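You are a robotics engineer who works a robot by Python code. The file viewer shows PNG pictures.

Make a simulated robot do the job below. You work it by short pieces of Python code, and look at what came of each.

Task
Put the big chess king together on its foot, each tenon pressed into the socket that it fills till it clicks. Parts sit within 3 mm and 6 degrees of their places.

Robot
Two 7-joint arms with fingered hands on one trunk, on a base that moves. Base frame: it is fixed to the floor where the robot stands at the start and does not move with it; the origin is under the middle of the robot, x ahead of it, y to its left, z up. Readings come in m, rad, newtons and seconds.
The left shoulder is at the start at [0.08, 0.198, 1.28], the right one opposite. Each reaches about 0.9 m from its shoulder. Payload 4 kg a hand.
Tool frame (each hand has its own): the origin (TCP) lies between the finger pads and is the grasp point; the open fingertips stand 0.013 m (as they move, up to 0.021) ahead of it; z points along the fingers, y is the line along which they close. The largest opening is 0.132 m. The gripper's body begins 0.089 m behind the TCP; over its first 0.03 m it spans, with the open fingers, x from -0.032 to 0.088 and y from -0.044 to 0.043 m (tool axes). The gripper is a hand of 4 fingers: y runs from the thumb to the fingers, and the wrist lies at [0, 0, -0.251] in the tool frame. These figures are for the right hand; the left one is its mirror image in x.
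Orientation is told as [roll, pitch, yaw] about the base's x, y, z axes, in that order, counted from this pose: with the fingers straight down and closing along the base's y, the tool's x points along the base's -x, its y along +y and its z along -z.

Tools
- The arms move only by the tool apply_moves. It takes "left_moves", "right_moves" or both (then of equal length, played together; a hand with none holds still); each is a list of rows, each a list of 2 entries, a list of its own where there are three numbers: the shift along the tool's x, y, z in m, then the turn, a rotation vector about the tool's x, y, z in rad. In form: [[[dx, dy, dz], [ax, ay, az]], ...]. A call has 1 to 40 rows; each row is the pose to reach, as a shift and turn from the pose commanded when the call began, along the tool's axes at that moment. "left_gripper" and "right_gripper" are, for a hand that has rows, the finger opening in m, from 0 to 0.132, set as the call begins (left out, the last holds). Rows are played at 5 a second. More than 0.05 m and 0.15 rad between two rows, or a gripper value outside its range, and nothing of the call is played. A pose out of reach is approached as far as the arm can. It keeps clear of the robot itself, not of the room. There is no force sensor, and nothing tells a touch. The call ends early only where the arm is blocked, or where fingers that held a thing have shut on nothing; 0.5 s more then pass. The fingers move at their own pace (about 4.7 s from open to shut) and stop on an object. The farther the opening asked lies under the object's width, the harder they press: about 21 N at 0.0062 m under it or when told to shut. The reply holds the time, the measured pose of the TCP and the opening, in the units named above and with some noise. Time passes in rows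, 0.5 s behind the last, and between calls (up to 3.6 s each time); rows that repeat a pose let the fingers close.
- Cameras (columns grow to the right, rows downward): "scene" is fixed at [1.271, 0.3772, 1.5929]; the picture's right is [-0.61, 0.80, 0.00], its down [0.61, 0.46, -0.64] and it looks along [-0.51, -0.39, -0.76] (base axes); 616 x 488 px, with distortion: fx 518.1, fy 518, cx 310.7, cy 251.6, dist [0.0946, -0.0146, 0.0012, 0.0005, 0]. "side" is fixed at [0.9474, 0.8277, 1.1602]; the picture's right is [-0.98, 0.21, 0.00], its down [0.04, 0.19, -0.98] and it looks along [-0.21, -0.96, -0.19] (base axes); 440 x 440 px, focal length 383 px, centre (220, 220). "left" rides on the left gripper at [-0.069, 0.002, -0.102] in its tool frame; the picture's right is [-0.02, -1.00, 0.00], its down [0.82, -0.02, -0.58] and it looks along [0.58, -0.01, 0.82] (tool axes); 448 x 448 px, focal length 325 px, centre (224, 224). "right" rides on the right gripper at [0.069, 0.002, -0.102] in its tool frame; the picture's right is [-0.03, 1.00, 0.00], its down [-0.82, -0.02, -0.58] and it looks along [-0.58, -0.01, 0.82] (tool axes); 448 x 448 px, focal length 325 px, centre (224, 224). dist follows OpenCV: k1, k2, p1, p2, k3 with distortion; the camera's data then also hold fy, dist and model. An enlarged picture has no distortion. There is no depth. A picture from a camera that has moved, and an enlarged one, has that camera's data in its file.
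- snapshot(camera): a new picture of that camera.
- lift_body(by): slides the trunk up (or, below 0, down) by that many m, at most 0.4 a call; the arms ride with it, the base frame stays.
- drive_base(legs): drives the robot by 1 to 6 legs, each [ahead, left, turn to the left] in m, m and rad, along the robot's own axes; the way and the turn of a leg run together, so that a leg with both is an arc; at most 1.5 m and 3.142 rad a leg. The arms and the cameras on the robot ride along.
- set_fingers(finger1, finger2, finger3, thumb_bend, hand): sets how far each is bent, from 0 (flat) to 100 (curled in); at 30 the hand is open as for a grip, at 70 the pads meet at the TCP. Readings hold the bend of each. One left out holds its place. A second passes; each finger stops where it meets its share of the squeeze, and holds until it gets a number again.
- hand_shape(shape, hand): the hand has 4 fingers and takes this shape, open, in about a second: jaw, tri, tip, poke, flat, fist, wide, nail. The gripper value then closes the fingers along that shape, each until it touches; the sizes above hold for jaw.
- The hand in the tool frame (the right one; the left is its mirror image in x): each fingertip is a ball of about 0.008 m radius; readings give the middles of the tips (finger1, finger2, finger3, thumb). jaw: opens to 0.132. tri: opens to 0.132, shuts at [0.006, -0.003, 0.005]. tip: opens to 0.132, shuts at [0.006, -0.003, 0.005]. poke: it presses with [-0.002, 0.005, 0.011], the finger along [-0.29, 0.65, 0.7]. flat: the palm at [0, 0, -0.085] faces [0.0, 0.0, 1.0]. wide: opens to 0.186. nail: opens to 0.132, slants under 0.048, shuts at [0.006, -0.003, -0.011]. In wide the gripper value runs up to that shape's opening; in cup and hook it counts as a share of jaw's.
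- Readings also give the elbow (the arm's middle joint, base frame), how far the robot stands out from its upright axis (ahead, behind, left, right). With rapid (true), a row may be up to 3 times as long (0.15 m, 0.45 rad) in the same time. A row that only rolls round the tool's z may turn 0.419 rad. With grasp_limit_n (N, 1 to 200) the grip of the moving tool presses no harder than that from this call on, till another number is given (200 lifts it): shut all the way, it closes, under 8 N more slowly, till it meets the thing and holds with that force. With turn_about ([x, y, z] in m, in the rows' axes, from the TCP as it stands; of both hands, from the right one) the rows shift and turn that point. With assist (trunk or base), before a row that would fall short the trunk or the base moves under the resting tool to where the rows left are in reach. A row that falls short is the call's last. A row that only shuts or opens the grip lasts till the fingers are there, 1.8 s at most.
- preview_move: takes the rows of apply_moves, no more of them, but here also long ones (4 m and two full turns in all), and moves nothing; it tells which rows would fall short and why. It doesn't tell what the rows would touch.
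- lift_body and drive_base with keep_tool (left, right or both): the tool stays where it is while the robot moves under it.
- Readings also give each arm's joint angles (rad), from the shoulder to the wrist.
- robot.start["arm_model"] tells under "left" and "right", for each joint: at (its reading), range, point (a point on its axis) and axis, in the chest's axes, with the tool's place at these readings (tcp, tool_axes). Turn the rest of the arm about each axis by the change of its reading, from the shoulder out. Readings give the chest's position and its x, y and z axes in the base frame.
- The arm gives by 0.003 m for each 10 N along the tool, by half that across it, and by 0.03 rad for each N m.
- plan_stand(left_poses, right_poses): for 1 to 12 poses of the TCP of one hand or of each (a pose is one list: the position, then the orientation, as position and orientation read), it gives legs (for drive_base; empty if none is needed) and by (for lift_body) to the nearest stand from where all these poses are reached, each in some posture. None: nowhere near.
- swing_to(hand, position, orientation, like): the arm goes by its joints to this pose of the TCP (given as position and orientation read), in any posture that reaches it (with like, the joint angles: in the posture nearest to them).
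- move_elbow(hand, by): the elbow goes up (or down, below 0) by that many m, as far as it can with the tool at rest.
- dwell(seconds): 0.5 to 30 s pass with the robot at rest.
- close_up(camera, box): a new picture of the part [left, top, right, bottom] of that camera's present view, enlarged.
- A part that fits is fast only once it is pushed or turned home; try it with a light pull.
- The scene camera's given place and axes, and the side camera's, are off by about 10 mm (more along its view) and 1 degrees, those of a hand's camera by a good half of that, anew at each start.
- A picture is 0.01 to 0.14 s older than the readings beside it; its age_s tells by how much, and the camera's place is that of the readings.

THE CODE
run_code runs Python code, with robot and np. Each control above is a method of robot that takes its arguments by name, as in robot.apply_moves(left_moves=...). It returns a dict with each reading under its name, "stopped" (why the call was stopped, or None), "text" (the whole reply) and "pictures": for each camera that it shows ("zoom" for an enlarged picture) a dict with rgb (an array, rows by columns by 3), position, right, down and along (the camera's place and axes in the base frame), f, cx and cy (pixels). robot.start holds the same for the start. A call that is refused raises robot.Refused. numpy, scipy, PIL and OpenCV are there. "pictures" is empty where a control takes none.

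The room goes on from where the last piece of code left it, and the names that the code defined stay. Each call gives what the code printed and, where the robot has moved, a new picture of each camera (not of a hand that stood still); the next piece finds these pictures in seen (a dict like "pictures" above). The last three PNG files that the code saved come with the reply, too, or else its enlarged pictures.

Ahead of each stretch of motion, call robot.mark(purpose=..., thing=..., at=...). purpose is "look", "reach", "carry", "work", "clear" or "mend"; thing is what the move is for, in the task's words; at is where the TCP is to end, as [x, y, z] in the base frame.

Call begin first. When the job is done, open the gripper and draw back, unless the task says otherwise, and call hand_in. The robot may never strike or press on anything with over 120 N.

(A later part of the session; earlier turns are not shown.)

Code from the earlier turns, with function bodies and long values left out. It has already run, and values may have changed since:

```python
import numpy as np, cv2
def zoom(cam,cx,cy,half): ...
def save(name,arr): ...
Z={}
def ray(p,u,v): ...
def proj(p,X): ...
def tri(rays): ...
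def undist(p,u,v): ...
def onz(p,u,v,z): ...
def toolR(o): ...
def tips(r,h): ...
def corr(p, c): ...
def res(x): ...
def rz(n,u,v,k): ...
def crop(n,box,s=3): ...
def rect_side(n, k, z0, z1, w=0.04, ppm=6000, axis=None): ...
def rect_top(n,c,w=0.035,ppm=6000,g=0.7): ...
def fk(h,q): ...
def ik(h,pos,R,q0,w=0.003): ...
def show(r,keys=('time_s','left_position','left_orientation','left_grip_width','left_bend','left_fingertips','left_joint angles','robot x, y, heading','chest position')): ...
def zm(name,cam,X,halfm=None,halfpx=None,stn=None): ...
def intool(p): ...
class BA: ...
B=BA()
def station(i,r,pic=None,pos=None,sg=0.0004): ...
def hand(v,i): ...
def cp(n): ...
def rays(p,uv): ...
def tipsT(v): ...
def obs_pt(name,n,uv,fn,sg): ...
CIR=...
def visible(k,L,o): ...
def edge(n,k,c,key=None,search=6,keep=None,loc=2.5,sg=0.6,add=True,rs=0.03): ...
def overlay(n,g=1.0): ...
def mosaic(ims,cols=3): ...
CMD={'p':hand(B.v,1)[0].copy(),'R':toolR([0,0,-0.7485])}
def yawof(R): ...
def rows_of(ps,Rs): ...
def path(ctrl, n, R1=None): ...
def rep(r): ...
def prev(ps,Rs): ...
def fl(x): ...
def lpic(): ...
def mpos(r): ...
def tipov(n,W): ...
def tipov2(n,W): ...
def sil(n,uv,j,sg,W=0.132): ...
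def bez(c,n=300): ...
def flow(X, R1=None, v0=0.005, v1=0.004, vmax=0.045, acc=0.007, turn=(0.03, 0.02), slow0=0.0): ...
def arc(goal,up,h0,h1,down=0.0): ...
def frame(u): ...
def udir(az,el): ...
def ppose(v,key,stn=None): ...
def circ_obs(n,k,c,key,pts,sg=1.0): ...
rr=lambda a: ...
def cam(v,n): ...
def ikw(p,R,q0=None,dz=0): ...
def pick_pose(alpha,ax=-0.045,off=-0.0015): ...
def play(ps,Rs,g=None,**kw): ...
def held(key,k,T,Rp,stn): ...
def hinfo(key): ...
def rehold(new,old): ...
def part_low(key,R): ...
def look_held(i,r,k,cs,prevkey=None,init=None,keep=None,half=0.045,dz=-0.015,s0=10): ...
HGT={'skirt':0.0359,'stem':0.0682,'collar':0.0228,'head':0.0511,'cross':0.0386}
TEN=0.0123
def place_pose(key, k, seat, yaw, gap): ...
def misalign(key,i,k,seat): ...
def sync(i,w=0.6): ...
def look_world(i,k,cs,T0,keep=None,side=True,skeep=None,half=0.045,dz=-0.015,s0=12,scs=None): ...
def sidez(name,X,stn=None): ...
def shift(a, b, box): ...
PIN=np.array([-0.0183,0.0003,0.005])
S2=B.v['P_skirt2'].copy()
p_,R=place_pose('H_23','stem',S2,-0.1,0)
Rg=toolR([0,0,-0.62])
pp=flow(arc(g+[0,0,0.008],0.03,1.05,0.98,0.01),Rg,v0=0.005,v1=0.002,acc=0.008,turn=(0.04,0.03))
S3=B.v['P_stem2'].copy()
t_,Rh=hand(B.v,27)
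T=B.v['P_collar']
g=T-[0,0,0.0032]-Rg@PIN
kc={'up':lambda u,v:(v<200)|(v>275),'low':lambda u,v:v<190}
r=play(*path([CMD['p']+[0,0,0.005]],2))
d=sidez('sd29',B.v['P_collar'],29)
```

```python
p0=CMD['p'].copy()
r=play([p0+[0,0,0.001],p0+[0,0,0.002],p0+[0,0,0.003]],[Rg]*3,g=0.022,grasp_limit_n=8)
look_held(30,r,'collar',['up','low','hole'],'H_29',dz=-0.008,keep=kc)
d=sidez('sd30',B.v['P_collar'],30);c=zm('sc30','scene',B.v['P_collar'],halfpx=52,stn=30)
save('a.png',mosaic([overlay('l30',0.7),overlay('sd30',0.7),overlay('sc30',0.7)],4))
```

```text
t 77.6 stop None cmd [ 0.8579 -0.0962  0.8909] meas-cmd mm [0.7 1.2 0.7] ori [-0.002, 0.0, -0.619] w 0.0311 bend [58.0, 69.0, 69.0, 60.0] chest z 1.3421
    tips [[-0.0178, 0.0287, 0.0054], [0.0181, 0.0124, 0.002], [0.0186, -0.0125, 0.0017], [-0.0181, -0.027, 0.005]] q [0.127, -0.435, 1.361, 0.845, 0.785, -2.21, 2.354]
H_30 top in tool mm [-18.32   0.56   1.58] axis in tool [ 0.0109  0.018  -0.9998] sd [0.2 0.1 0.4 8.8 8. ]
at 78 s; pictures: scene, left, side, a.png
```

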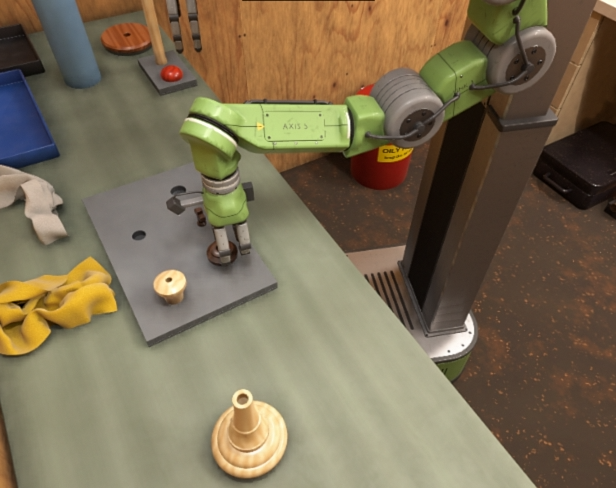

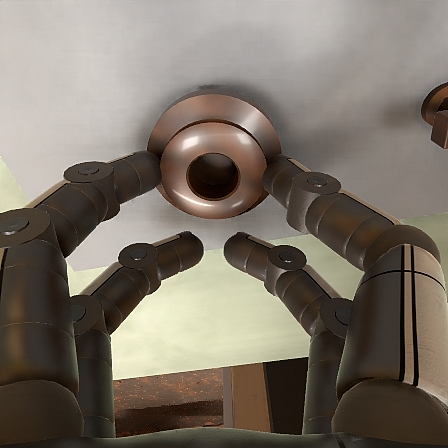

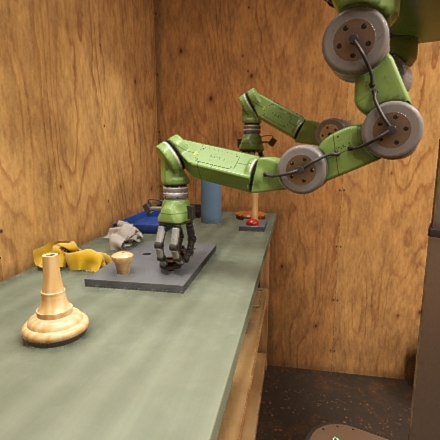

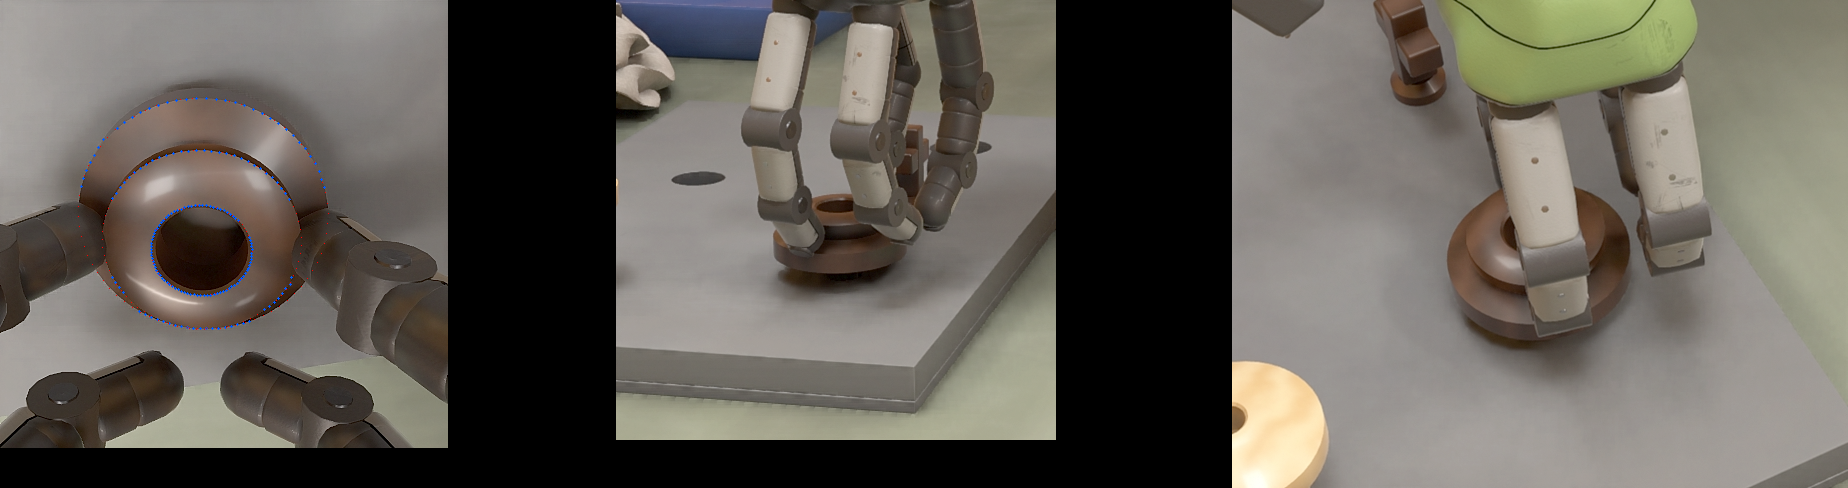

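```python
S3=B.v['P_stem2'].copy();goal,R=place_pose('H_30','collar',S3,-0.1,TEN+0.007)
pp=flow(arc(goal,0.02,1.03,1.085,0.004),R,vmax=0.035,acc=0.006,v1=0.002,slow0=0.008,turn=(0.02,0.03));print(np.round(pp[0],3));prev(*pp)
robot.mark(purpose='carry',thing="the collar, to the stem's socket",at=fl(place_pose('H_30','collar',S3,-0.1,0)[0]))
r=play(*pp)
look_held(31,r,'collar',['up','low','hole'],'H_30',dz=-0.008,keep=kc)
a=zm('l31f','left',S3-[0,0,0.04],0.055,stn=31);d=zm('sd31','side',S3+[0,0,0.015],halfpx=37,stn=31);c=zm('sc31','scene',S3+[0,0,0.01],halfpx=55,stn=31)
misalign('H_31',31,'collar',S3)
save('a.png',mosaic([overlay('l31'),a['rgb'],overlay('sd31',0.7),overlay('sc31',0.7)],2))
```

```text
[[ 0.858 -0.096  0.896]
 [ 0.858 -0.096  0.909]
 [ 0.859 -0.094  0.928]
 [ 0.866 -0.087  0.95 ]
 [ 0.879 -0.072  0.973]
 [ 0.897 -0.052  0.992]
 [ 0.916 -0.03   1.008]
 [ 0.936 -0.007  1.021]
 [ 0.957  0.017  1.031]
 [ 0.978  0.041  1.04 ]
 [ 0.999  0.065  1.046]
 [ 1.021  0.09   1.05 ]
 [ 1.041  0.112  1.052]
 [ 1.057  0.131  1.05 ]
 [ 1.069  0.145  1.045]
 [ 1.076  0.152  1.036]
 [ 1.076  0.153  1.029]
 [ 1.076  0.153  1.027]]
preview: every row is in reach
left fingertips at the last pose, as now bent (base frame): [[1.097, 0.179, 1.021], [1.06, 0.167, 1.025], [1.057, 0.143, 1.025], [1.092, 0.125, 1.021]]
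t 82.4 stop None cmd [1.0764 0.1527 1.0266] meas-cmd mm [0.5 0.7 0.3] ori [0.022, 0.013, -0.101] w 0.0312 bend [58.0, 69.0, 69.0, 59.0] chest z 1.3474
    tips [[-0.0178, 0.0287, 0.0054], [0.0181, 0.0124, 0.002], [0.0186, -0.0125, 0.0017], [-0.0181, -0.027, 0.005]] q [0.775, 0.408, 1.1, 0.38, 0.909, -2.433, 2.368]
H_31 top in tool mm [-18.28   0.39   1.41] axis in tool [ 0.0103  0.0164 -0.9998] sd [0.2 0.1 0.4 8.8 8.1]
tenon end - seat mm [0.45 0.78 7.39] shoulder gap mm 19.69 axis [ 0.0011 -0.0063  1.    ]
at 82 s; pictures: scene, left, side, a.png
```

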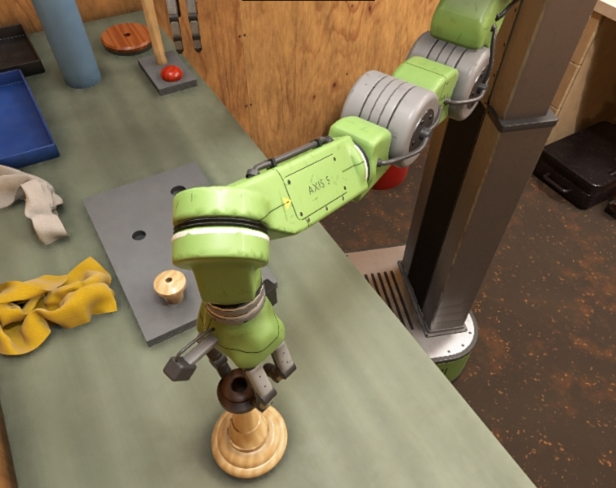

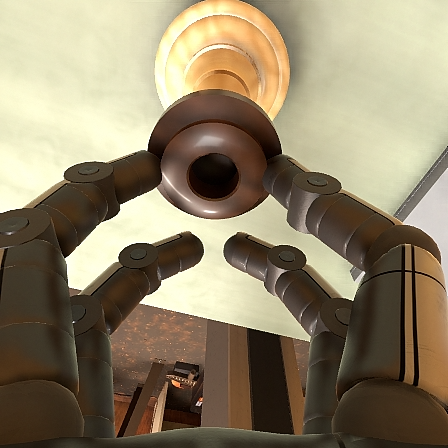

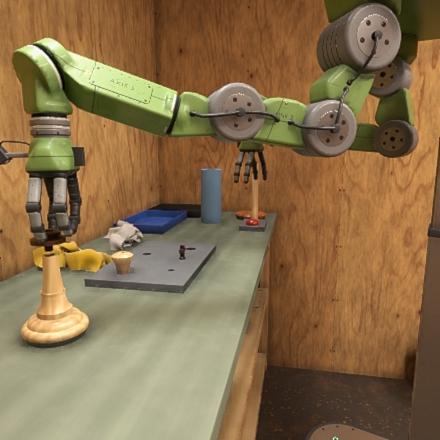

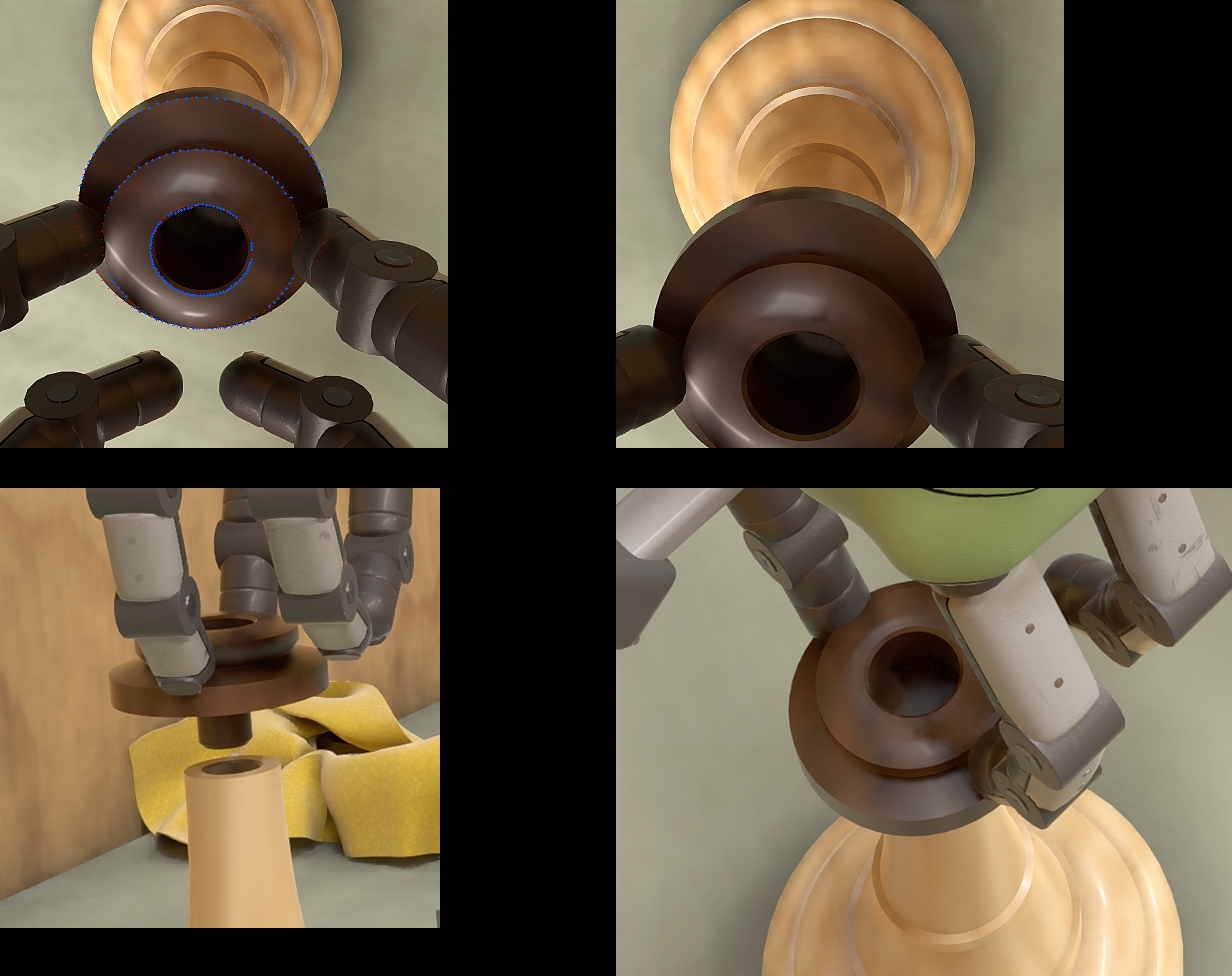

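```python
edge('l31f','foot','cr',search=6,rs=0,keep=lambda u,v:v<190);B.solve(2)
edge('l31f','skirt','fl','P_skirt2',search=1,rs=0,keep=lambda u,v:v<185,loc=2)
edge('sc31','collar','low','H_31',search=4,rs=0,keep=lambda u,v:(u<345)&(v>165))
edge('sc31','collar','up','H_31',search=4,rs=0,keep=lambda u,v:(u<345)&(v>165))
B.solve(3);B.resid(1.3);B.rep('stn31');hinfo('H_31');S3=B.v['P_stem2'].copy();e=misalign('H_31',31,'collar',S3);print('est-cmd',(1000*(hand(B.v,31)[0]-CMD['p'])).round(2))
def tenov(n,key,k,rt,box,s=4):
    T,Rp=ppose(B.v,key,Z[n]['stn']);im=(255*(crop(n,box,s)/255.)**0.7).astype(np.uint8);a=np.linspace(0,6.283,40)
    for r_,dz in [(rt,-HGT[k]),(rt,-HGT[k]-TEN+0.0015),(rt-0.0015,-HGT[k]-TEN)]:
        for u in (proj(cp(n),T+np.c_[r_*np.cos(a),r_*np.sin(a),dz+0*a]@Rp.T)-box[:2])*s: cv2.circle(im,(int(u[0]),int(u[1])),1,(0,255,255),-1)
    return im
save('a.png',mosaic([overlay('l31f'),tenov('sd31','H_31','collar',0.0071,[160,190,300,310]),overlay('sc31',0.7)]))
```

```text
{'l2_fa_sil0': 1.6, 'sd14|skirt|fl': 1.5}
stn31 [ 0.0004  0.0001  0.     -0.     -0.0003  0.    ] +- [0.2 0.2 0.3 0.6 0.6 0.7]
H_31 top in tool mm [-18.25   0.4    1.43] axis in tool [ 0.0098  0.0169 -0.9998] sd [0.2 0.1 0.4 6.6 7. ]
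tenon end - seat mm [0.92 0.91 7.37] shoulder gap mm 19.67 axis [ 0.0013 -0.0058  1.    ]
est-cmd [0.98 0.85 0.26]
at 82 s; pictures: a.png
```

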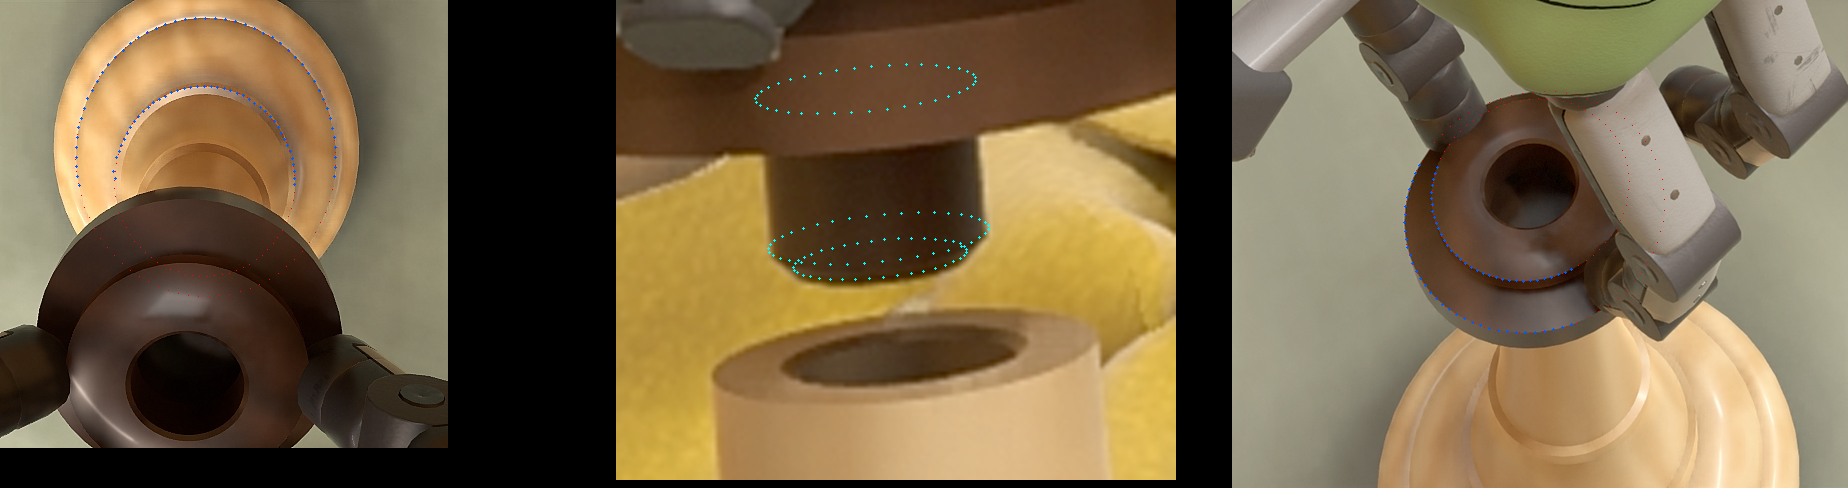

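```python
sync(31,0.5);HGT['collar']=0.023
p_,R=place_pose('H_31','collar',S3,-0.1,0)
r=play([p_+[0,0,g] for g in [0.0168,0.014,0.011,0.0075,0.004,0.002]],[R]*6)
zm('sd32','side',S3+[0,0,0.015],halfpx=37)
save('a.png',Z['sd32']['rgb'])
e=mpos(r)-CMD['p'];assert e[2]<0.0025
look_held(32,r,'collar',['up','low','hole'],'H_31',dz=-0.008,keep=kc);e=misalign('H_32',32,'collar',S3);assert e[2]<-0.007
robot.mark(purpose='work',thing="the collar's tenon, pressed into the stem's socket",at=fl(p_))
r=play([p_+[0,0,g] for g in [0.002,0.001,-0.001,-0.003,-0.005,-0.0065]],[R]*6,g=0.015,grasp_limit_n=16)
look_held(33,r,'collar',['up','low','hole'],'H_32',dz=-0.008,keep=kc,s0=20);misalign('H_33',33,'collar',S3)
zm('sd33','side',S3+[0,0,0.015],halfpx=37)
print('collar',shift('sd32','sd33',[225,255,335,290]))
save('a.png',mosaic([overlay('sd32',0.7),overlay('sd33',0.7),overlay('l33',0.7)]))
```

```text
t 84.1 stop None cmd [1.0764 0.1528 1.0094] meas-cmd mm [-0.2  0.3 -0.7] ori [0.015, 0.007, -0.101] w 0.0311 bend [58.0, 69.0, 69.0, 60.0] chest z 1.3474
    tips [[-0.0178, 0.0287, 0.0054], [0.0181, 0.0124, 0.002], [0.0186, -0.0125, 0.0017], [-0.0178, -0.0256, 0.0062]] q [0.777, 0.384, 1.073, 0.41, 0.881, -2.384, 2.334]
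H_32 top in tool mm [-18.26  -0.23   1.63] axis in tool [ 0.0106  0.0046 -0.9999] sd [0.2 0.1 0.4 8.8 8.3]
tenon end - seat mm [ -0.09   0.05 -11.15] shoulder gap mm 1.15 axis [-0.0047 -0.0102  0.9999]
t 85.8 stop None cmd [1.0764 0.1528 1.0009] meas-cmd mm [-0.3 -0.1  5.5] ori [0.024, -0.004, -0.102] w 0.0294 bend [58.0, 73.0, 73.0, 60.0] chest z 1.3464
    tips [[-0.0178, 0.0287, 0.0054], [0.0178, 0.0069, -0.0011], [0.0177, -0.0061, -0.0009], [-0.018, -0.0252, 0.006]] q [0.775, 0.374, 1.065, 0.428, 0.862, -2.363, 2.321]
H_33 top in tool mm [-18.2    0.71   1.08] axis in tool [-0.009   0.0241 -0.9997] sd [0.2 0.1 0.4 8.9 8.4]
tenon end - seat mm [ -0.36   0.09 -12.68] shoulder gap mm -0.38 axis [4.2e-03 3.0e-04 1.0e+00]
collar (np.float64(0.75), np.float64(6.0), 0.908)
at 86 s; pictures: scene, left, side, a.png
```

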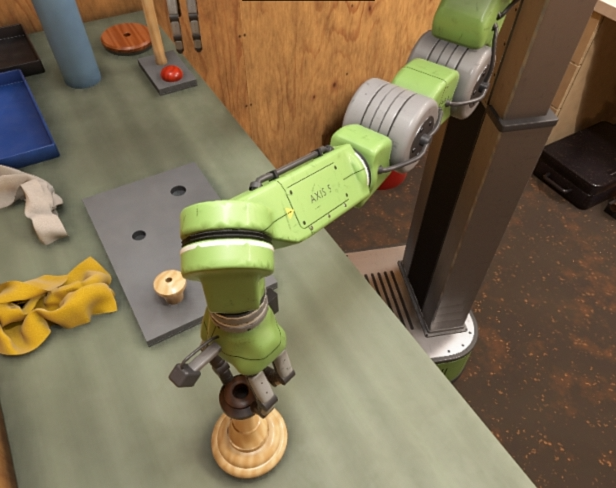

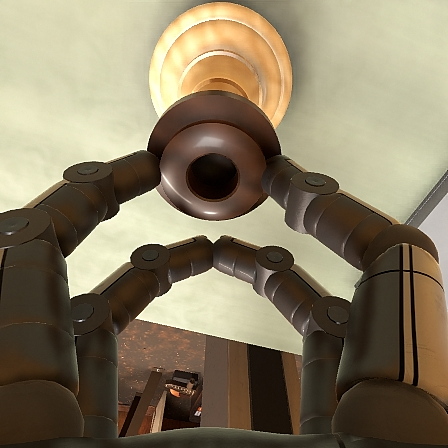

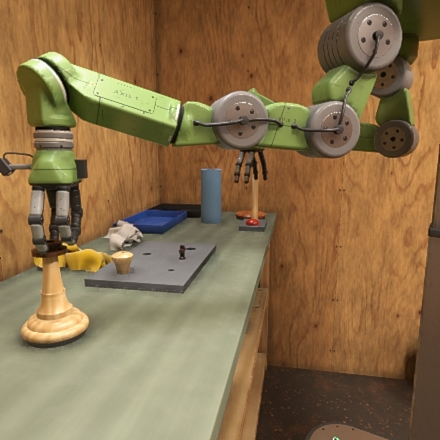

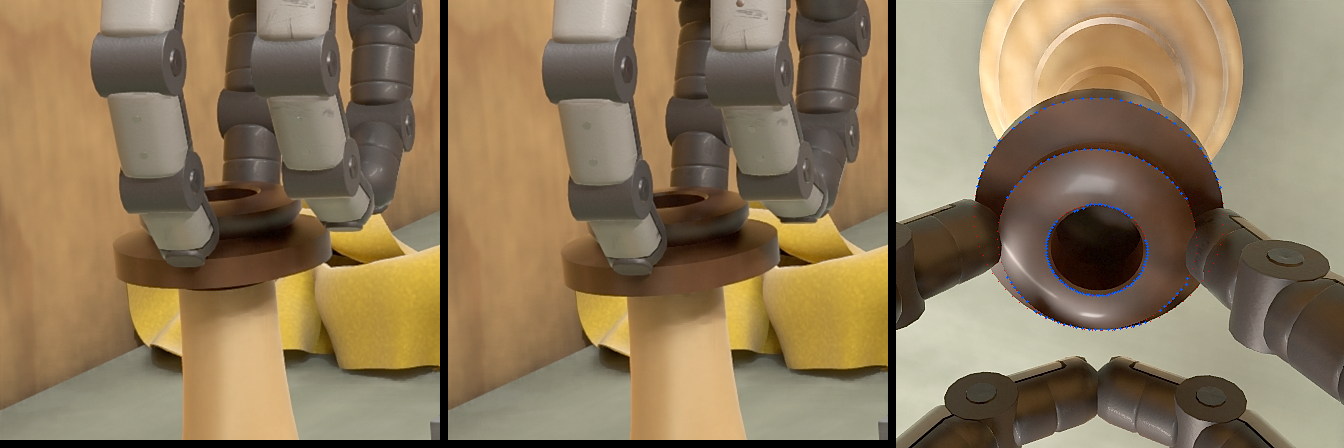

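```python
robot.mark(purpose='work',thing='the collar, a light pull to check that it holds',at=fl(p_+[0,0,0.002]))
r=play([p_+[0,0,g] for g in [-0.003,0.0,0.0018]],[R]*3)
zm('sd34','side',S3+[0,0,0.015],halfpx=37)
sh=shift('sd33','sd34',[225,260,335,295]);print('collar',sh,'hand',shift('sd33','sd34',[100,40,180,150]))
save('b.png',mosaic([overlay('sd33',0.7),overlay('sd34',0.7)]))
assert abs(sh[1])<1.1 and (mpos(r)-CMD['p'])[2]<-0.0007
B.add('P_collar2',S3+[0,0,0.023],0.003)
B.f['stack3']=lambda v:(v['P_collar2']-v['P_stem2']-[0,0,0.023])/[0.0004,0.0004,0.0006]
T=B.v['P_head'];Rg=toolR([0,0,-0.5]);g=T+[0,0,B.v['c_head_rim'][1]-0.0028]-Rg@PIN
robot.mark(purpose='clear',thing='the collar',at=fl(p_+[0,0,0.03]))
r=play([p_+[0,0,0.0]]*3,[R]*3,g=0.066)
assert r['left_grip_width']>0.042
pp=flow(arc(g+[0,0,0.008],0.018,1.07,1.01,0.018),Rg,v0=0.005,v1=0.002,acc=0.008,turn=(0.03,0.03));print(np.round(pp[0],3));prev(*pp)
robot.mark(purpose='reach',thing='the head of the chess king',at=fl(g))
r=play(*pp)
station(35,r,r['lpic'])
zm('l35','left',T-[0,0,0.012],0.045,stn=35)
CIR['head']['hole']=(0.0058,0);B.add('c_head_hole',[0.0058,0],[0.001,1e-6])
for s_ in [12,2]:
    edge('l35','head','rim',search=s_,rs=0.02 if s_>2 else 0);B.solve(2)
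S4=B.v['P_collar2'].copy()
zm('sd35','side',S4-[0,0,0.02],halfpx=40);zm('sc35','scene',S4-[0,0,0.02],halfpx=52)
for s_ in [4,1]:
    for n in ['sd35','sc35']:
        for c_ in ['up','low']: edge(n,'collar',c_,'P_collar2',search=s_,rs=0)
    B.solve(2)
B.resid(1.3);B.rep('P_','stn35','c_head')
t_,Rh=hand(B.v,35);print('head top in tool',(1000*Rh.T@(B.v['P_head']-t_)).round(2),'est-cmd',(1000*(t_-CMD['p'])).round(2))
save('a.png',mosaic([overlay(n) for n in ['l35','sd35','sc35']]))
```

```text
t 86.9 stop None cmd [1.0764 0.1528 1.0092] meas-cmd mm [ 0.5  0.1 -1.4] ori [0.015, 0.015, -0.1] w 0.0293 bend [58.0, 73.0, 73.0, 60.0] chest z 1.3465
    tips [[-0.0178, 0.0287, 0.0054], [0.0178, 0.0069, -0.0011], [0.0177, -0.0061, -0.0009], [-0.018, -0.0252, 0.006]] q [0.777, 0.391, 1.07, 0.398, 0.878, -2.381, 2.334]
collar (np.float64(-0.25), np.float64(-0.25), 0.998) hand (np.float64(-3.0), np.float64(0.0), 0.96)
t 88.0 stop None cmd [1.0764 0.1528 1.0074] meas-cmd mm [-0.6  1.  -0.3] ori [0.015, 0.012, -0.1] w 0.0604 bend [50.0, 57.0, 57.0, 49.0] chest z 1.3466
    tips [[-0.0187, 0.0408, 0.006], [0.0173, 0.0299, 0.0044], [0.0184, -0.0296, 0.0036], [-0.0179, -0.0419, 0.0053]] q [0.778, 0.387, 1.07, 0.403, 0.878, -2.375, 2.328]
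[[ 1.076  0.153  1.012]
 [ 1.076  0.153  1.025]
 [ 1.072  0.141  1.038]
 [ 1.061  0.115  1.041]
 [ 1.048  0.082  1.038]
 [ 1.032  0.043  1.029]
 [ 1.017  0.004  1.018]
 [ 1.002 -0.033  1.002]
 [ 0.989 -0.066  0.983]
 [ 0.979 -0.09   0.962]
 [ 0.974 -0.102  0.941]
 [ 0.974 -0.103  0.924]
 [ 0.974 -0.103  0.914]
 [ 0.974 -0.103  0.912]]
preview: every row is in reach
left fingertips at the last pose, as now bent (base frame): [[1.009, -0.077, 0.908], [0.972, -0.069, 0.909], [0.943, -0.122, 0.909], [0.969, -0.15, 0.908]]
t 91.9 stop None cmd [ 0.9737 -0.1034  0.9125] meas-cmd mm [0.4 0.7 0.1] ori [0.001, -0.004, -0.5] w 0.0659 bend [50.0, 50.0, 50.0, 50.0] chest z 1.3415
    tips [[-0.017, 0.0425, 0.0064], [0.0178, 0.0399, 0.0053], [0.018, -0.0416, 0.0051], [-0.0179, -0.0406, 0.0051]] q [0.251, 0.087, 1.138, 0.511, 0.745, -2.147, 2.313]
{'l2_fa_sil0': 1.6, 'sd14|skirt|fl': 1.5}
P_skirt [ 0.7968 -0.3021  0.8942] +- [0.2 0.2 0.3]
P_stem [ 0.9292 -0.2707  0.9264] +- [0.2 0.2 0.3]
P_collar [ 0.873  -0.1066  0.881 ] +- [0.2 0.2 0.3]
P_head [ 0.9899 -0.1119  0.9094] +- [0.2 0.2 0.7]
P_cross [ 0.8344 -0.199   0.8969] +- [0.4 0.3 0.4]
P_foot [1.0945 0.1515 0.8784] +- [0.2 0.2 0.3]
c_head_rim [ 0.026  -0.0071] +- [0.1 0.6]
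c_head_bot [ 0.0151 -0.0511] +- [0.1 0.6]
P_skirt2 [1.0946 0.1515 0.9146] +- [0.2 0.2 0.3]
P_stem2 [1.0946 0.1514 0.9828] +- [0.2 0.2 0.3]
P_collar2 [1.0945 0.1513 1.0056] +- [0.2 0.2 0.3]
stn35 [ 0.0002 -0.     -0.0001 -0.     -0.      0.    ] +- [0.2 0.2 0.3 0.7 0.7 0.7]
c_head_hole [0.0058 0.    ] +- [1. 0.]
head top in tool [-18.08  -0.51   3.2 ] est-cmd [0.56 0.61 0.03]
at 92 s; pictures: scene, left, side, b.png, a.png
```

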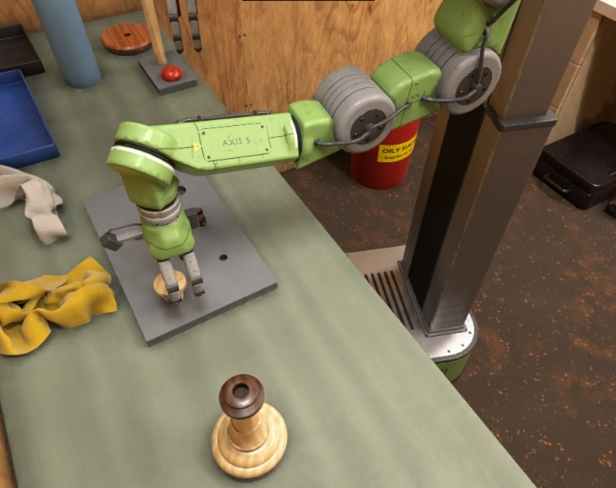

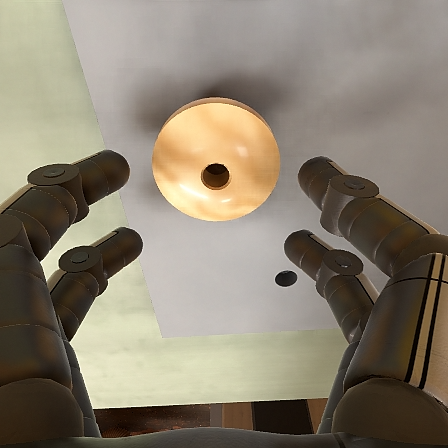

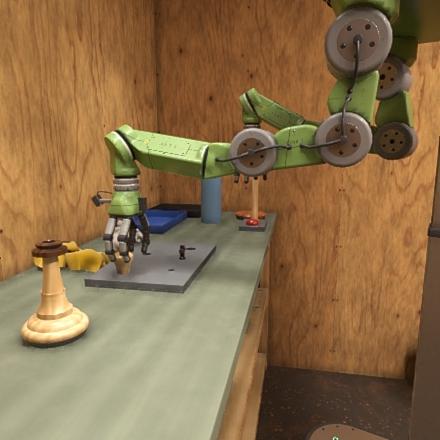

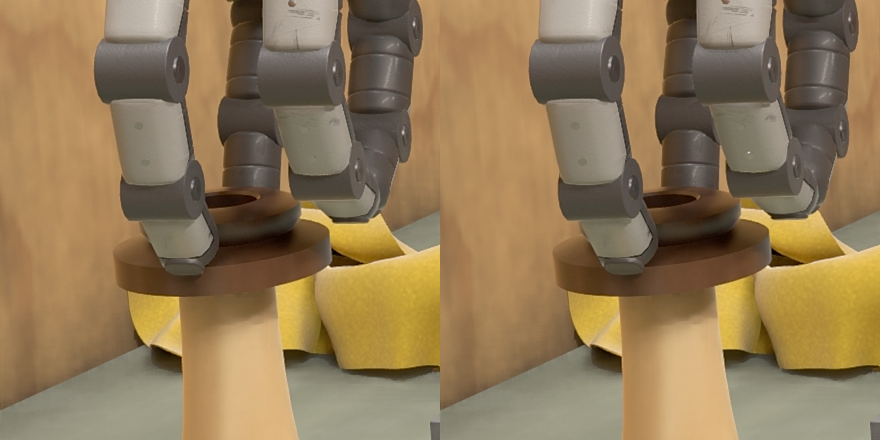

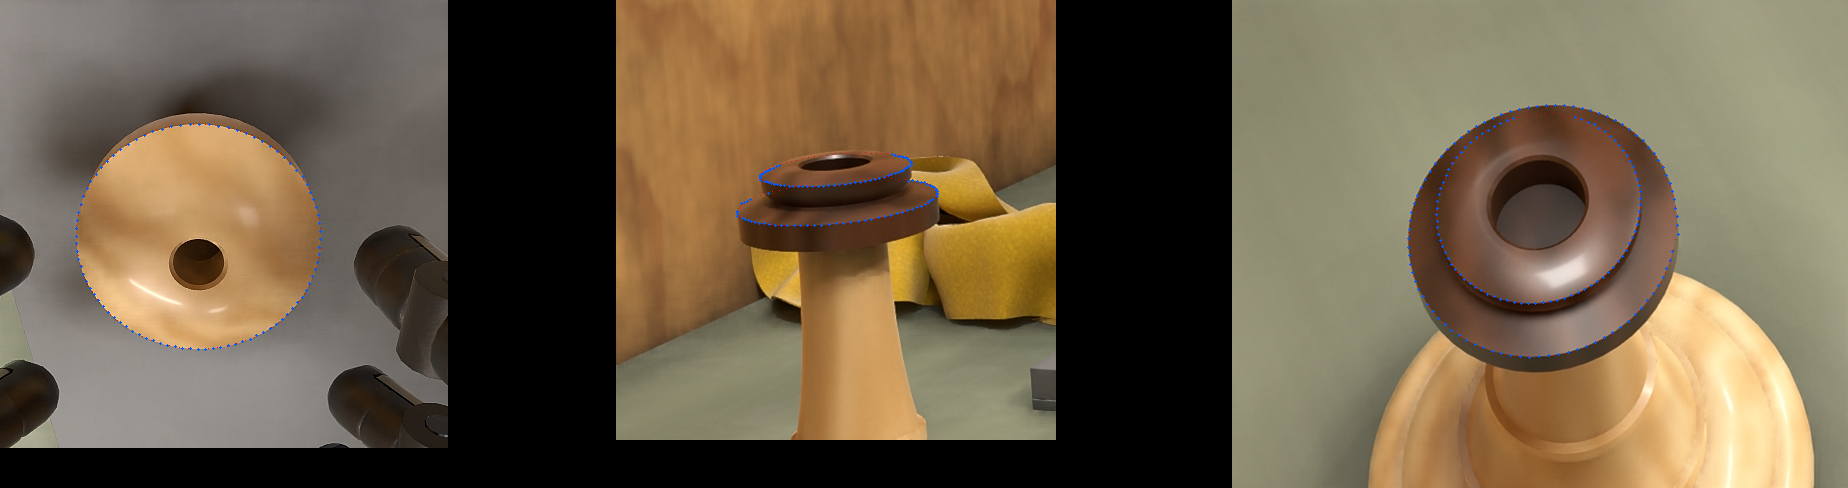

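```python
circ_obs('l35','head','hole','P_head',[(168.5,263),(228,263),(198,290.5)],1.0);B.solve(2)
edge('l35','head','hole',search=1,rs=0,loc=1.5,keep=lambda u,v:v>252);B.solve(2);B.rep('P_head','c_head')
HGT['head']=-B.v['c_head_bot'][1]
sync(35,0.5);T=B.v['P_head'];g=T+[0,0,B.v['c_head_rim'][1]-0.0028]-Rg@PIN
r=play([g+[0,0,0.003]]+[g]*6,[Rg]*7,g=0.028,grasp_limit_n=8)
kh={'rim':lambda u,v:(v<205)|(v>285),'hole':lambda u,v:v>255}
look_held(36,r,'head',['rim','hole'],init=(B.v['P_head'],np.eye(3)),dz=-0.012,keep=kh,s0=6)
r=play(*path([CMD['p']+[0,0,0.005]],2))
look_held(37,r,'head',['rim','hole'],'H_36',dz=-0.012,keep=kh,s0=6)
d=sidez('sd37',B.v['P_head']-[0,0,0.02],37)
save('a.png',mosaic([overlay('l36'),overlay('l37'),d['rgb']],4))
```

```text
P_head [ 0.9899 -0.1119  0.9093] +- [0.2 0.2 0.4]
c_head_rim [ 0.026 -0.007] +- [0.1 0.3]
c_head_bot [ 0.0151 -0.051 ] +- [0.1 0.3]
c_head_hole [ 0.0061 -0.    ] +- [0.1 0. ]
t 93.4 stop None cmd [ 0.9737 -0.1034  0.9045] meas-cmd mm [-1.1  0.4  0.6] ori [0.001, -0.006, -0.5] w 0.0395 bend [56.0, 66.0, 66.0, 57.0] chest z 1.3415
    tips [[-0.0185, 0.0325, 0.0052], [0.0175, 0.0167, 0.0013], [0.0183, -0.0162, 0.0017], [-0.0183, -0.0298, 0.0052]] q [0.25, 0.084, 1.122, 0.517, 0.731, -2.124, 2.3]
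H_36 top in tool mm [-18.78   0.77  -3.82] axis in tool [-0.0019  0.002  -1.    ] sd [0.2 0.1 0.5 8.9 9.8]
t 94.2 stop None cmd [ 0.9737 -0.1034  0.9095] meas-cmd mm [ 0.4  0.3 -0.5] ori [0.001, -0.004, -0.5] w 0.0393 bend [55.0, 66.0, 66.0, 57.0] chest z 1.3415
    tips [[-0.0185, 0.0325, 0.0052], [0.0175, 0.0167, 0.0013], [0.0183, -0.0162, 0.0017], [-0.0183, -0.0298, 0.0052]] q [0.25, 0.089, 1.129, 0.51, 0.738, -2.136, 2.307]
H_37 top in tool mm [-18.75   0.95  -3.43] axis in tool [-4.9e-03  6.0e-04 -1.0e+00] sd [0.2 0.1 0.5 9.1 9.6]
at 94 s; pictures: scene, left, side, a.png
```

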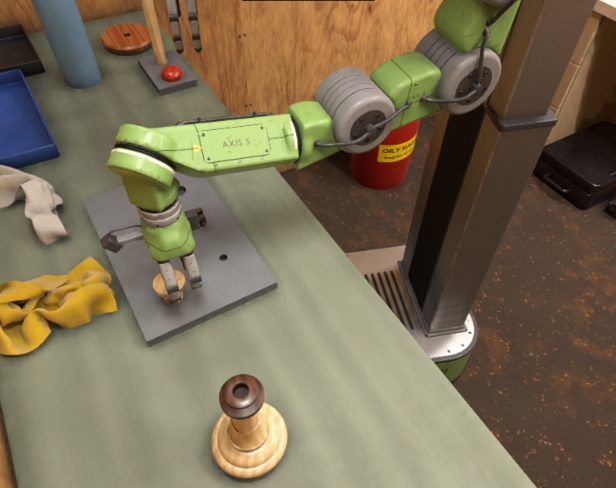

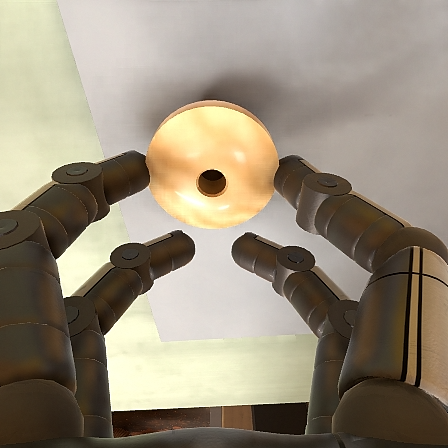

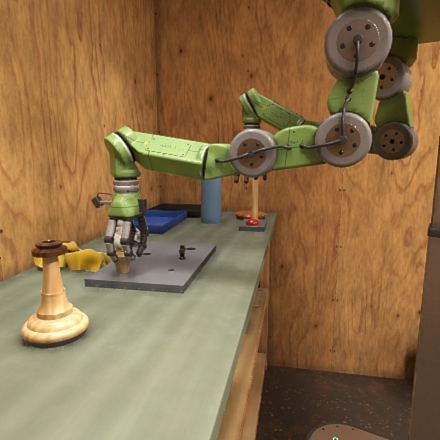

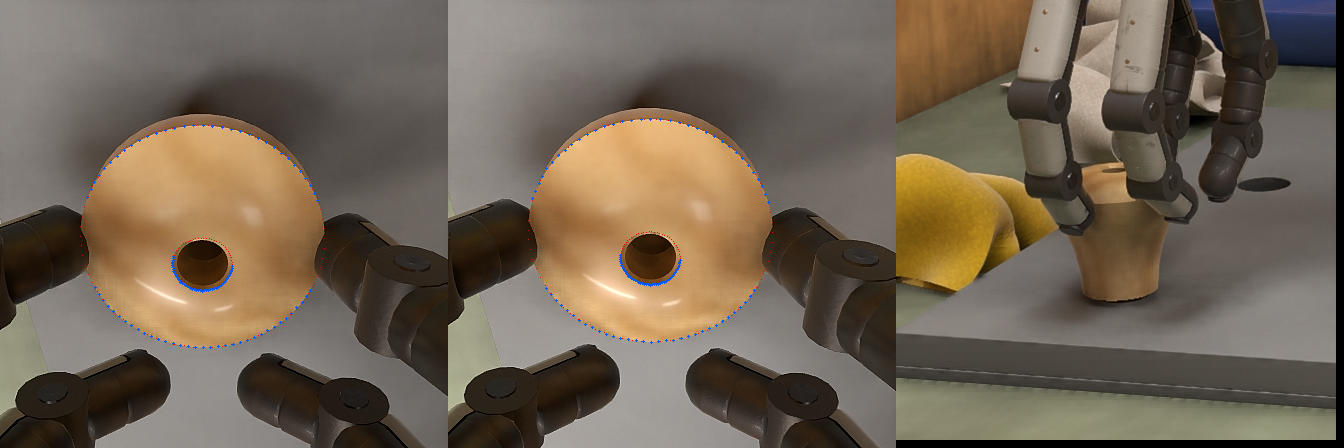

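```python
S4=B.v['P_collar2'].copy();goal,R=place_pose('H_37','head',S4,-0.1,TEN+0.008)
pp=flow(arc(goal,0.02,1.08,1.13,0.004),R,vmax=0.03,acc=0.005,v1=0.002,slow0=0.012,turn=(0.02,0.03));print(np.round(pp[0],3));prev(*pp)
robot.mark(purpose='carry',thing="the head, to the collar's socket",at=fl(place_pose('H_37','head',S4,-0.1,0)[0]))
r=play(*pp)
look_held(38,r,'head',['rim','hole'],'H_37',dz=-0.012,keep=kh,s0=8)
a=zm('l38f','left',S4-[0,0,0.04],0.055,stn=38);d=zm('sd38','side',S4+[0,0,0.03],halfpx=37,stn=38);c=zm('sc38','scene',S4+[0,0,0.03],halfpx=55,stn=38)
misalign('H_38',38,'head',S4)
save('a.png',mosaic([overlay('l38'),a['rgb'],tenov('sd38','H_38','head',0.0095,[0,0,440,440],1),overlay('sc38',0.7)],2))
```

```text
[[ 0.974 -0.103  0.914]
 [ 0.974 -0.103  0.922]
 [ 0.974 -0.103  0.935]
 [ 0.975 -0.101  0.953]
 [ 0.977 -0.095  0.975]
 [ 0.982 -0.083  0.999]
 [ 0.989 -0.065  1.022]
 [ 0.998 -0.044  1.041]
 [ 1.007 -0.02   1.058]
 [ 1.017  0.004  1.071]
 [ 1.027  0.03   1.082]
 [ 1.038  0.057  1.09 ]
 [ 1.049  0.084  1.096]
 [ 1.059  0.109  1.098]
 [ 1.067  0.129  1.096]
 [ 1.073  0.144  1.091]
 [ 1.075  0.151  1.082]
 [ 1.076  0.152  1.075]
 [ 1.076  0.152  1.073]]
preview: every row is in reach
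left fingertips at the last pose, as now bent (base frame): [[1.096, 0.182, 1.068], [1.059, 0.169, 1.071], [1.056, 0.137, 1.071], [1.09, 0.12, 1.068]]
t 99.0 stop None cmd [1.0758 0.1522 1.0734] meas-cmd mm [-1.1 -0.1  0.3] ori [0.004, -0.005, -0.102] w 0.039 bend [55.0, 66.0, 66.0, 57.0] chest z 1.3397
    tips [[-0.0185, 0.0325, 0.0052], [0.0175, 0.0167, 0.0013], [0.0183, -0.0162, 0.0017], [-0.0183, -0.0298, 0.0052]] q [0.784, 0.456, 1.237, 0.262, 1.012, -2.539, 2.449]
H_38 top in tool mm [-18.74   0.94  -3.48] axis in tool [-4.1e-03 -1.0e-04 -1.0e+00] sd [0.2 0.1 0.5 8.8 9.4]
tenon end - seat mm [-0.95  0.07  8.35] shoulder gap mm 20.65 axis [-0.0016 -0.0036  1.    ]
at 99 s; pictures: scene, left, side, a.png
```

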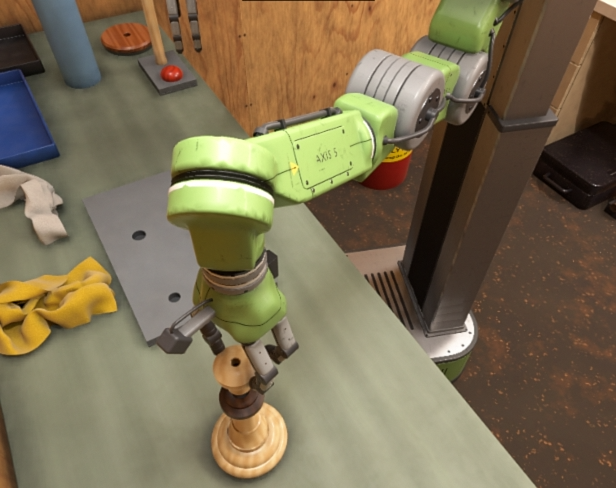

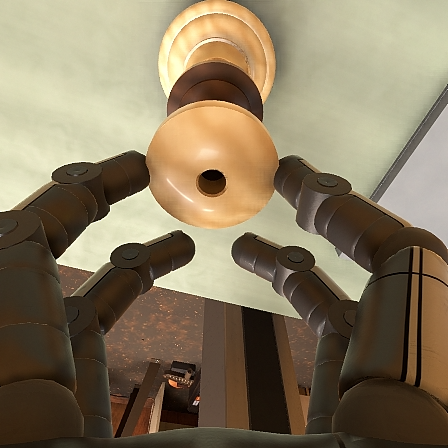

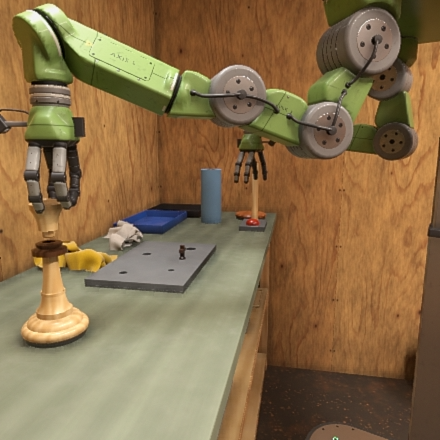

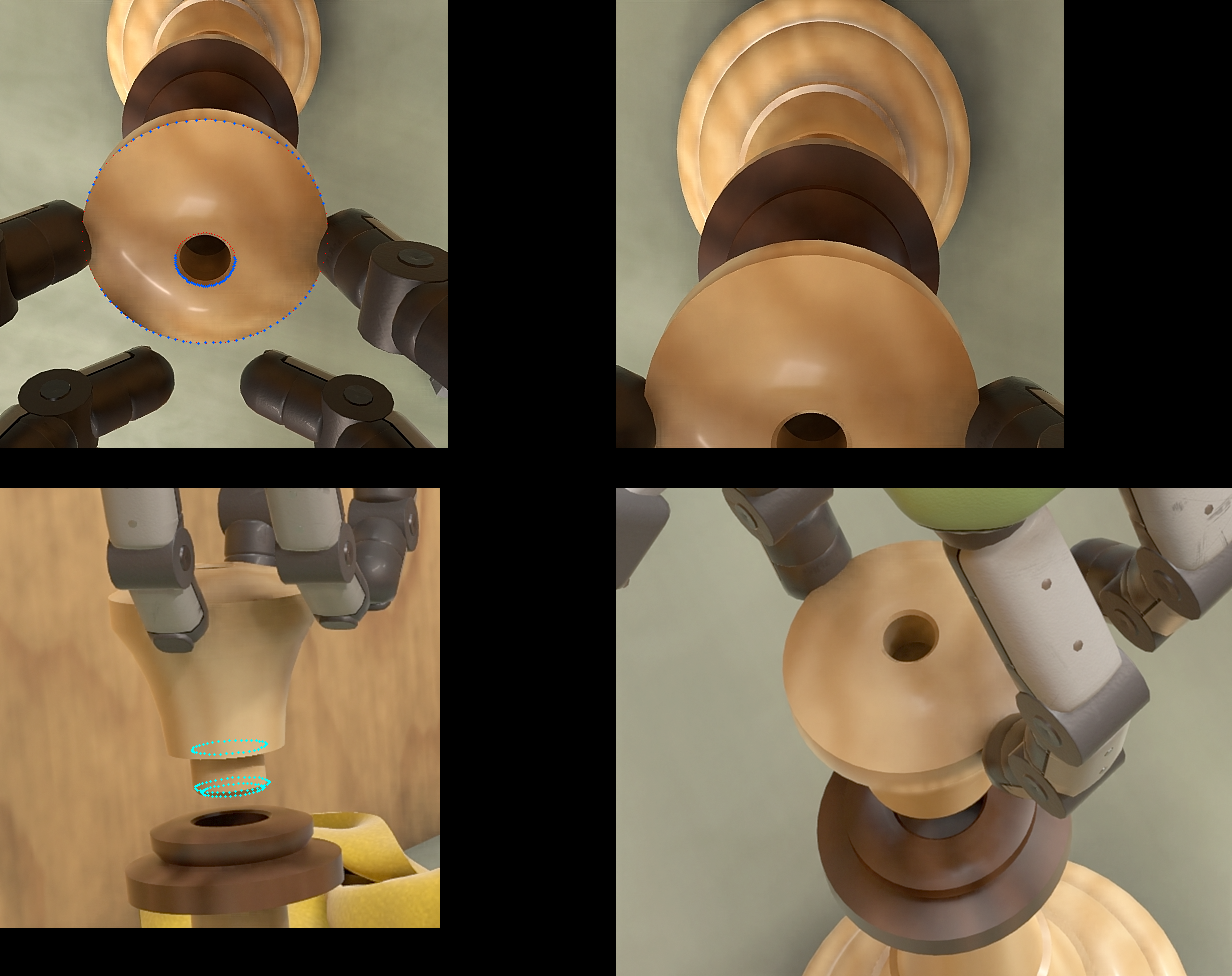

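```python
edge('l38f','foot','cr',search=6,rs=0,keep=lambda u,v:v<180);B.solve(2)
edge('l38f','collar','low','P_collar2',search=1,rs=0,keep=lambda u,v:v<265,loc=2)
for s_ in [4,1]:
    edge('sc38','head','rim','H_38',search=s_,rs=0,keep=lambda u,v:(u<355)&(v>120))
    edge('sc38','head','bot','H_38',search=s_,rs=0,keep=lambda u,v:(v>305))
    edge('sd38','head','bot','H_38',search=s_,rs=0)
    B.solve(2)
B.resid(1.3);B.rep('stn38');hinfo('H_38');S4=B.v['P_collar2'].copy();e=misalign('H_38',38,'head',S4);print('est-cmd',(1000*(hand(B.v,38)[0]-CMD['p'])).round(2))
save('b.png',mosaic([overlay('l38f'),tenov('sd38','H_38','head',0.0095,[150,230,310,350]),overlay('sc38',0.7)]))
assert np.linalg.norm(e[:2])<0.0013
sync(38,0.5)
p_,R=place_pose('H_38','head',S4,-0.1,0)
r=play([p_+[0,0,g] for g in [0.0175,0.0145,0.0112,0.0075,0.004,0.002]],[R]*6)
zm('sd39','side',S4+[0,0,0.03],halfpx=37)
save('a.png',Z['sd39']['rgb'])
e=mpos(r)-CMD['p'];assert e[2]<0.0025
look_held(39,r,'head',['rim','hole'],'H_38',dz=-0.012,keep=kh,s0=8);e=misalign('H_39',39,'head',S4);assert e[2]<-0.007
robot.mark(purpose='work',thing="the head's tenon, pressed into the collar's socket",at=fl(p_))
r=play([p_+[0,0,g] for g in [0.002,0.0015,0.0005,-0.0015,-0.0035,-0.005,-0.006]],[R]*7,g=0.022,grasp_limit_n=18)
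look_held(40,r,'head',['rim','hole'],'H_39',dz=-0.012,keep=kh,s0=20);misalign('H_40',40,'head',S4)
zm('sd40','side',S4+[0,0,0.03],halfpx=37)
print('head',shift('sd39','sd40',[215,195,320,260]))
save('a.png',mosaic([overlay('sd39',0.8),overlay('sd40',0.8),overlay('l40')]))
```

```text
{'l2_fa_sil0': 1.6, 'sd14|skirt|fl': 1.5}
stn38 [ 0.0006  0.0002 -0.0001  0.0003 -0.0002  0.    ] +- [0.2 0.2 0.3 0.6 0.6 0.7]
H_38 top in tool mm [-18.75   0.93  -3.49] axis in tool [-0.0054 -0.0011 -1.    ] sd [0.2 0.1 0.4 4.1 3. ]
tenon end - seat mm [-0.28  0.34  8.14] shoulder gap mm 20.44 axis [-6.e-04 -5.e-03  1.e+00]
est-cmd [-0.4   0.09  0.16]
t 100.5 stop None cmd [1.0757 0.1523 1.0552] meas-cmd mm [-0.5 -0.6 -0.9] ori [-0.004, -0.002, -0.1] w 0.0388 bend [55.0, 66.0, 66.0, 57.0] chest z 1.3397
    tips [[-0.0185, 0.0325, 0.0052], [0.0175, 0.0167, 0.0013], [0.0183, -0.0162, 0.0017], [-0.0179, -0.0302, 0.0062]] q [0.784, 0.429, 1.206, 0.295, 0.984, -2.494, 2.416]
H_39 top in tool mm [-18.71   1.05  -3.58] axis in tool [ 1.e-04 -4.e-03 -1.e+00] sd [0.2 0.1 0.5 8.7 9.2]
tenon end - seat mm [ -0.43  -0.34 -11.19] shoulder gap mm 1.11 axis [-0.0018 -0.0011  1.    ]
t 102.3 stop None cmd [1.0757 0.1523 1.0472] meas-cmd mm [-0.  -0.1  4.9] ori [0.001, -0.011, -0.101] w 0.0363 bend [55.0, 73.0, 73.0, 57.0] chest z 1.3414
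    tips [[-0.0185, 0.0325, 0.0052], [0.0181, 0.0057, -0.002], [0.0182, -0.0063, -0.002], [-0.017, -0.0285, 0.0054]] q [0.784, 0.421, 1.197, 0.312, 0.969, -2.477, 2.402]
H_40 top in tool mm [-18.77   1.82  -4.6 ] axis in tool [-0.0107  0.0044 -0.9999] sd [0.2 0.1 0.5 8.5 8.9]
tenon end - seat mm [  0.02   0.46 -12.16] shoulder gap mm 0.14 axis [3.0e-04 4.1e-03 1.0e+00]
head (np.float64(3.0), np.float64(-1.0), 0.85)
at 102 s; pictures: scene, left, side, b.png, a.png
```

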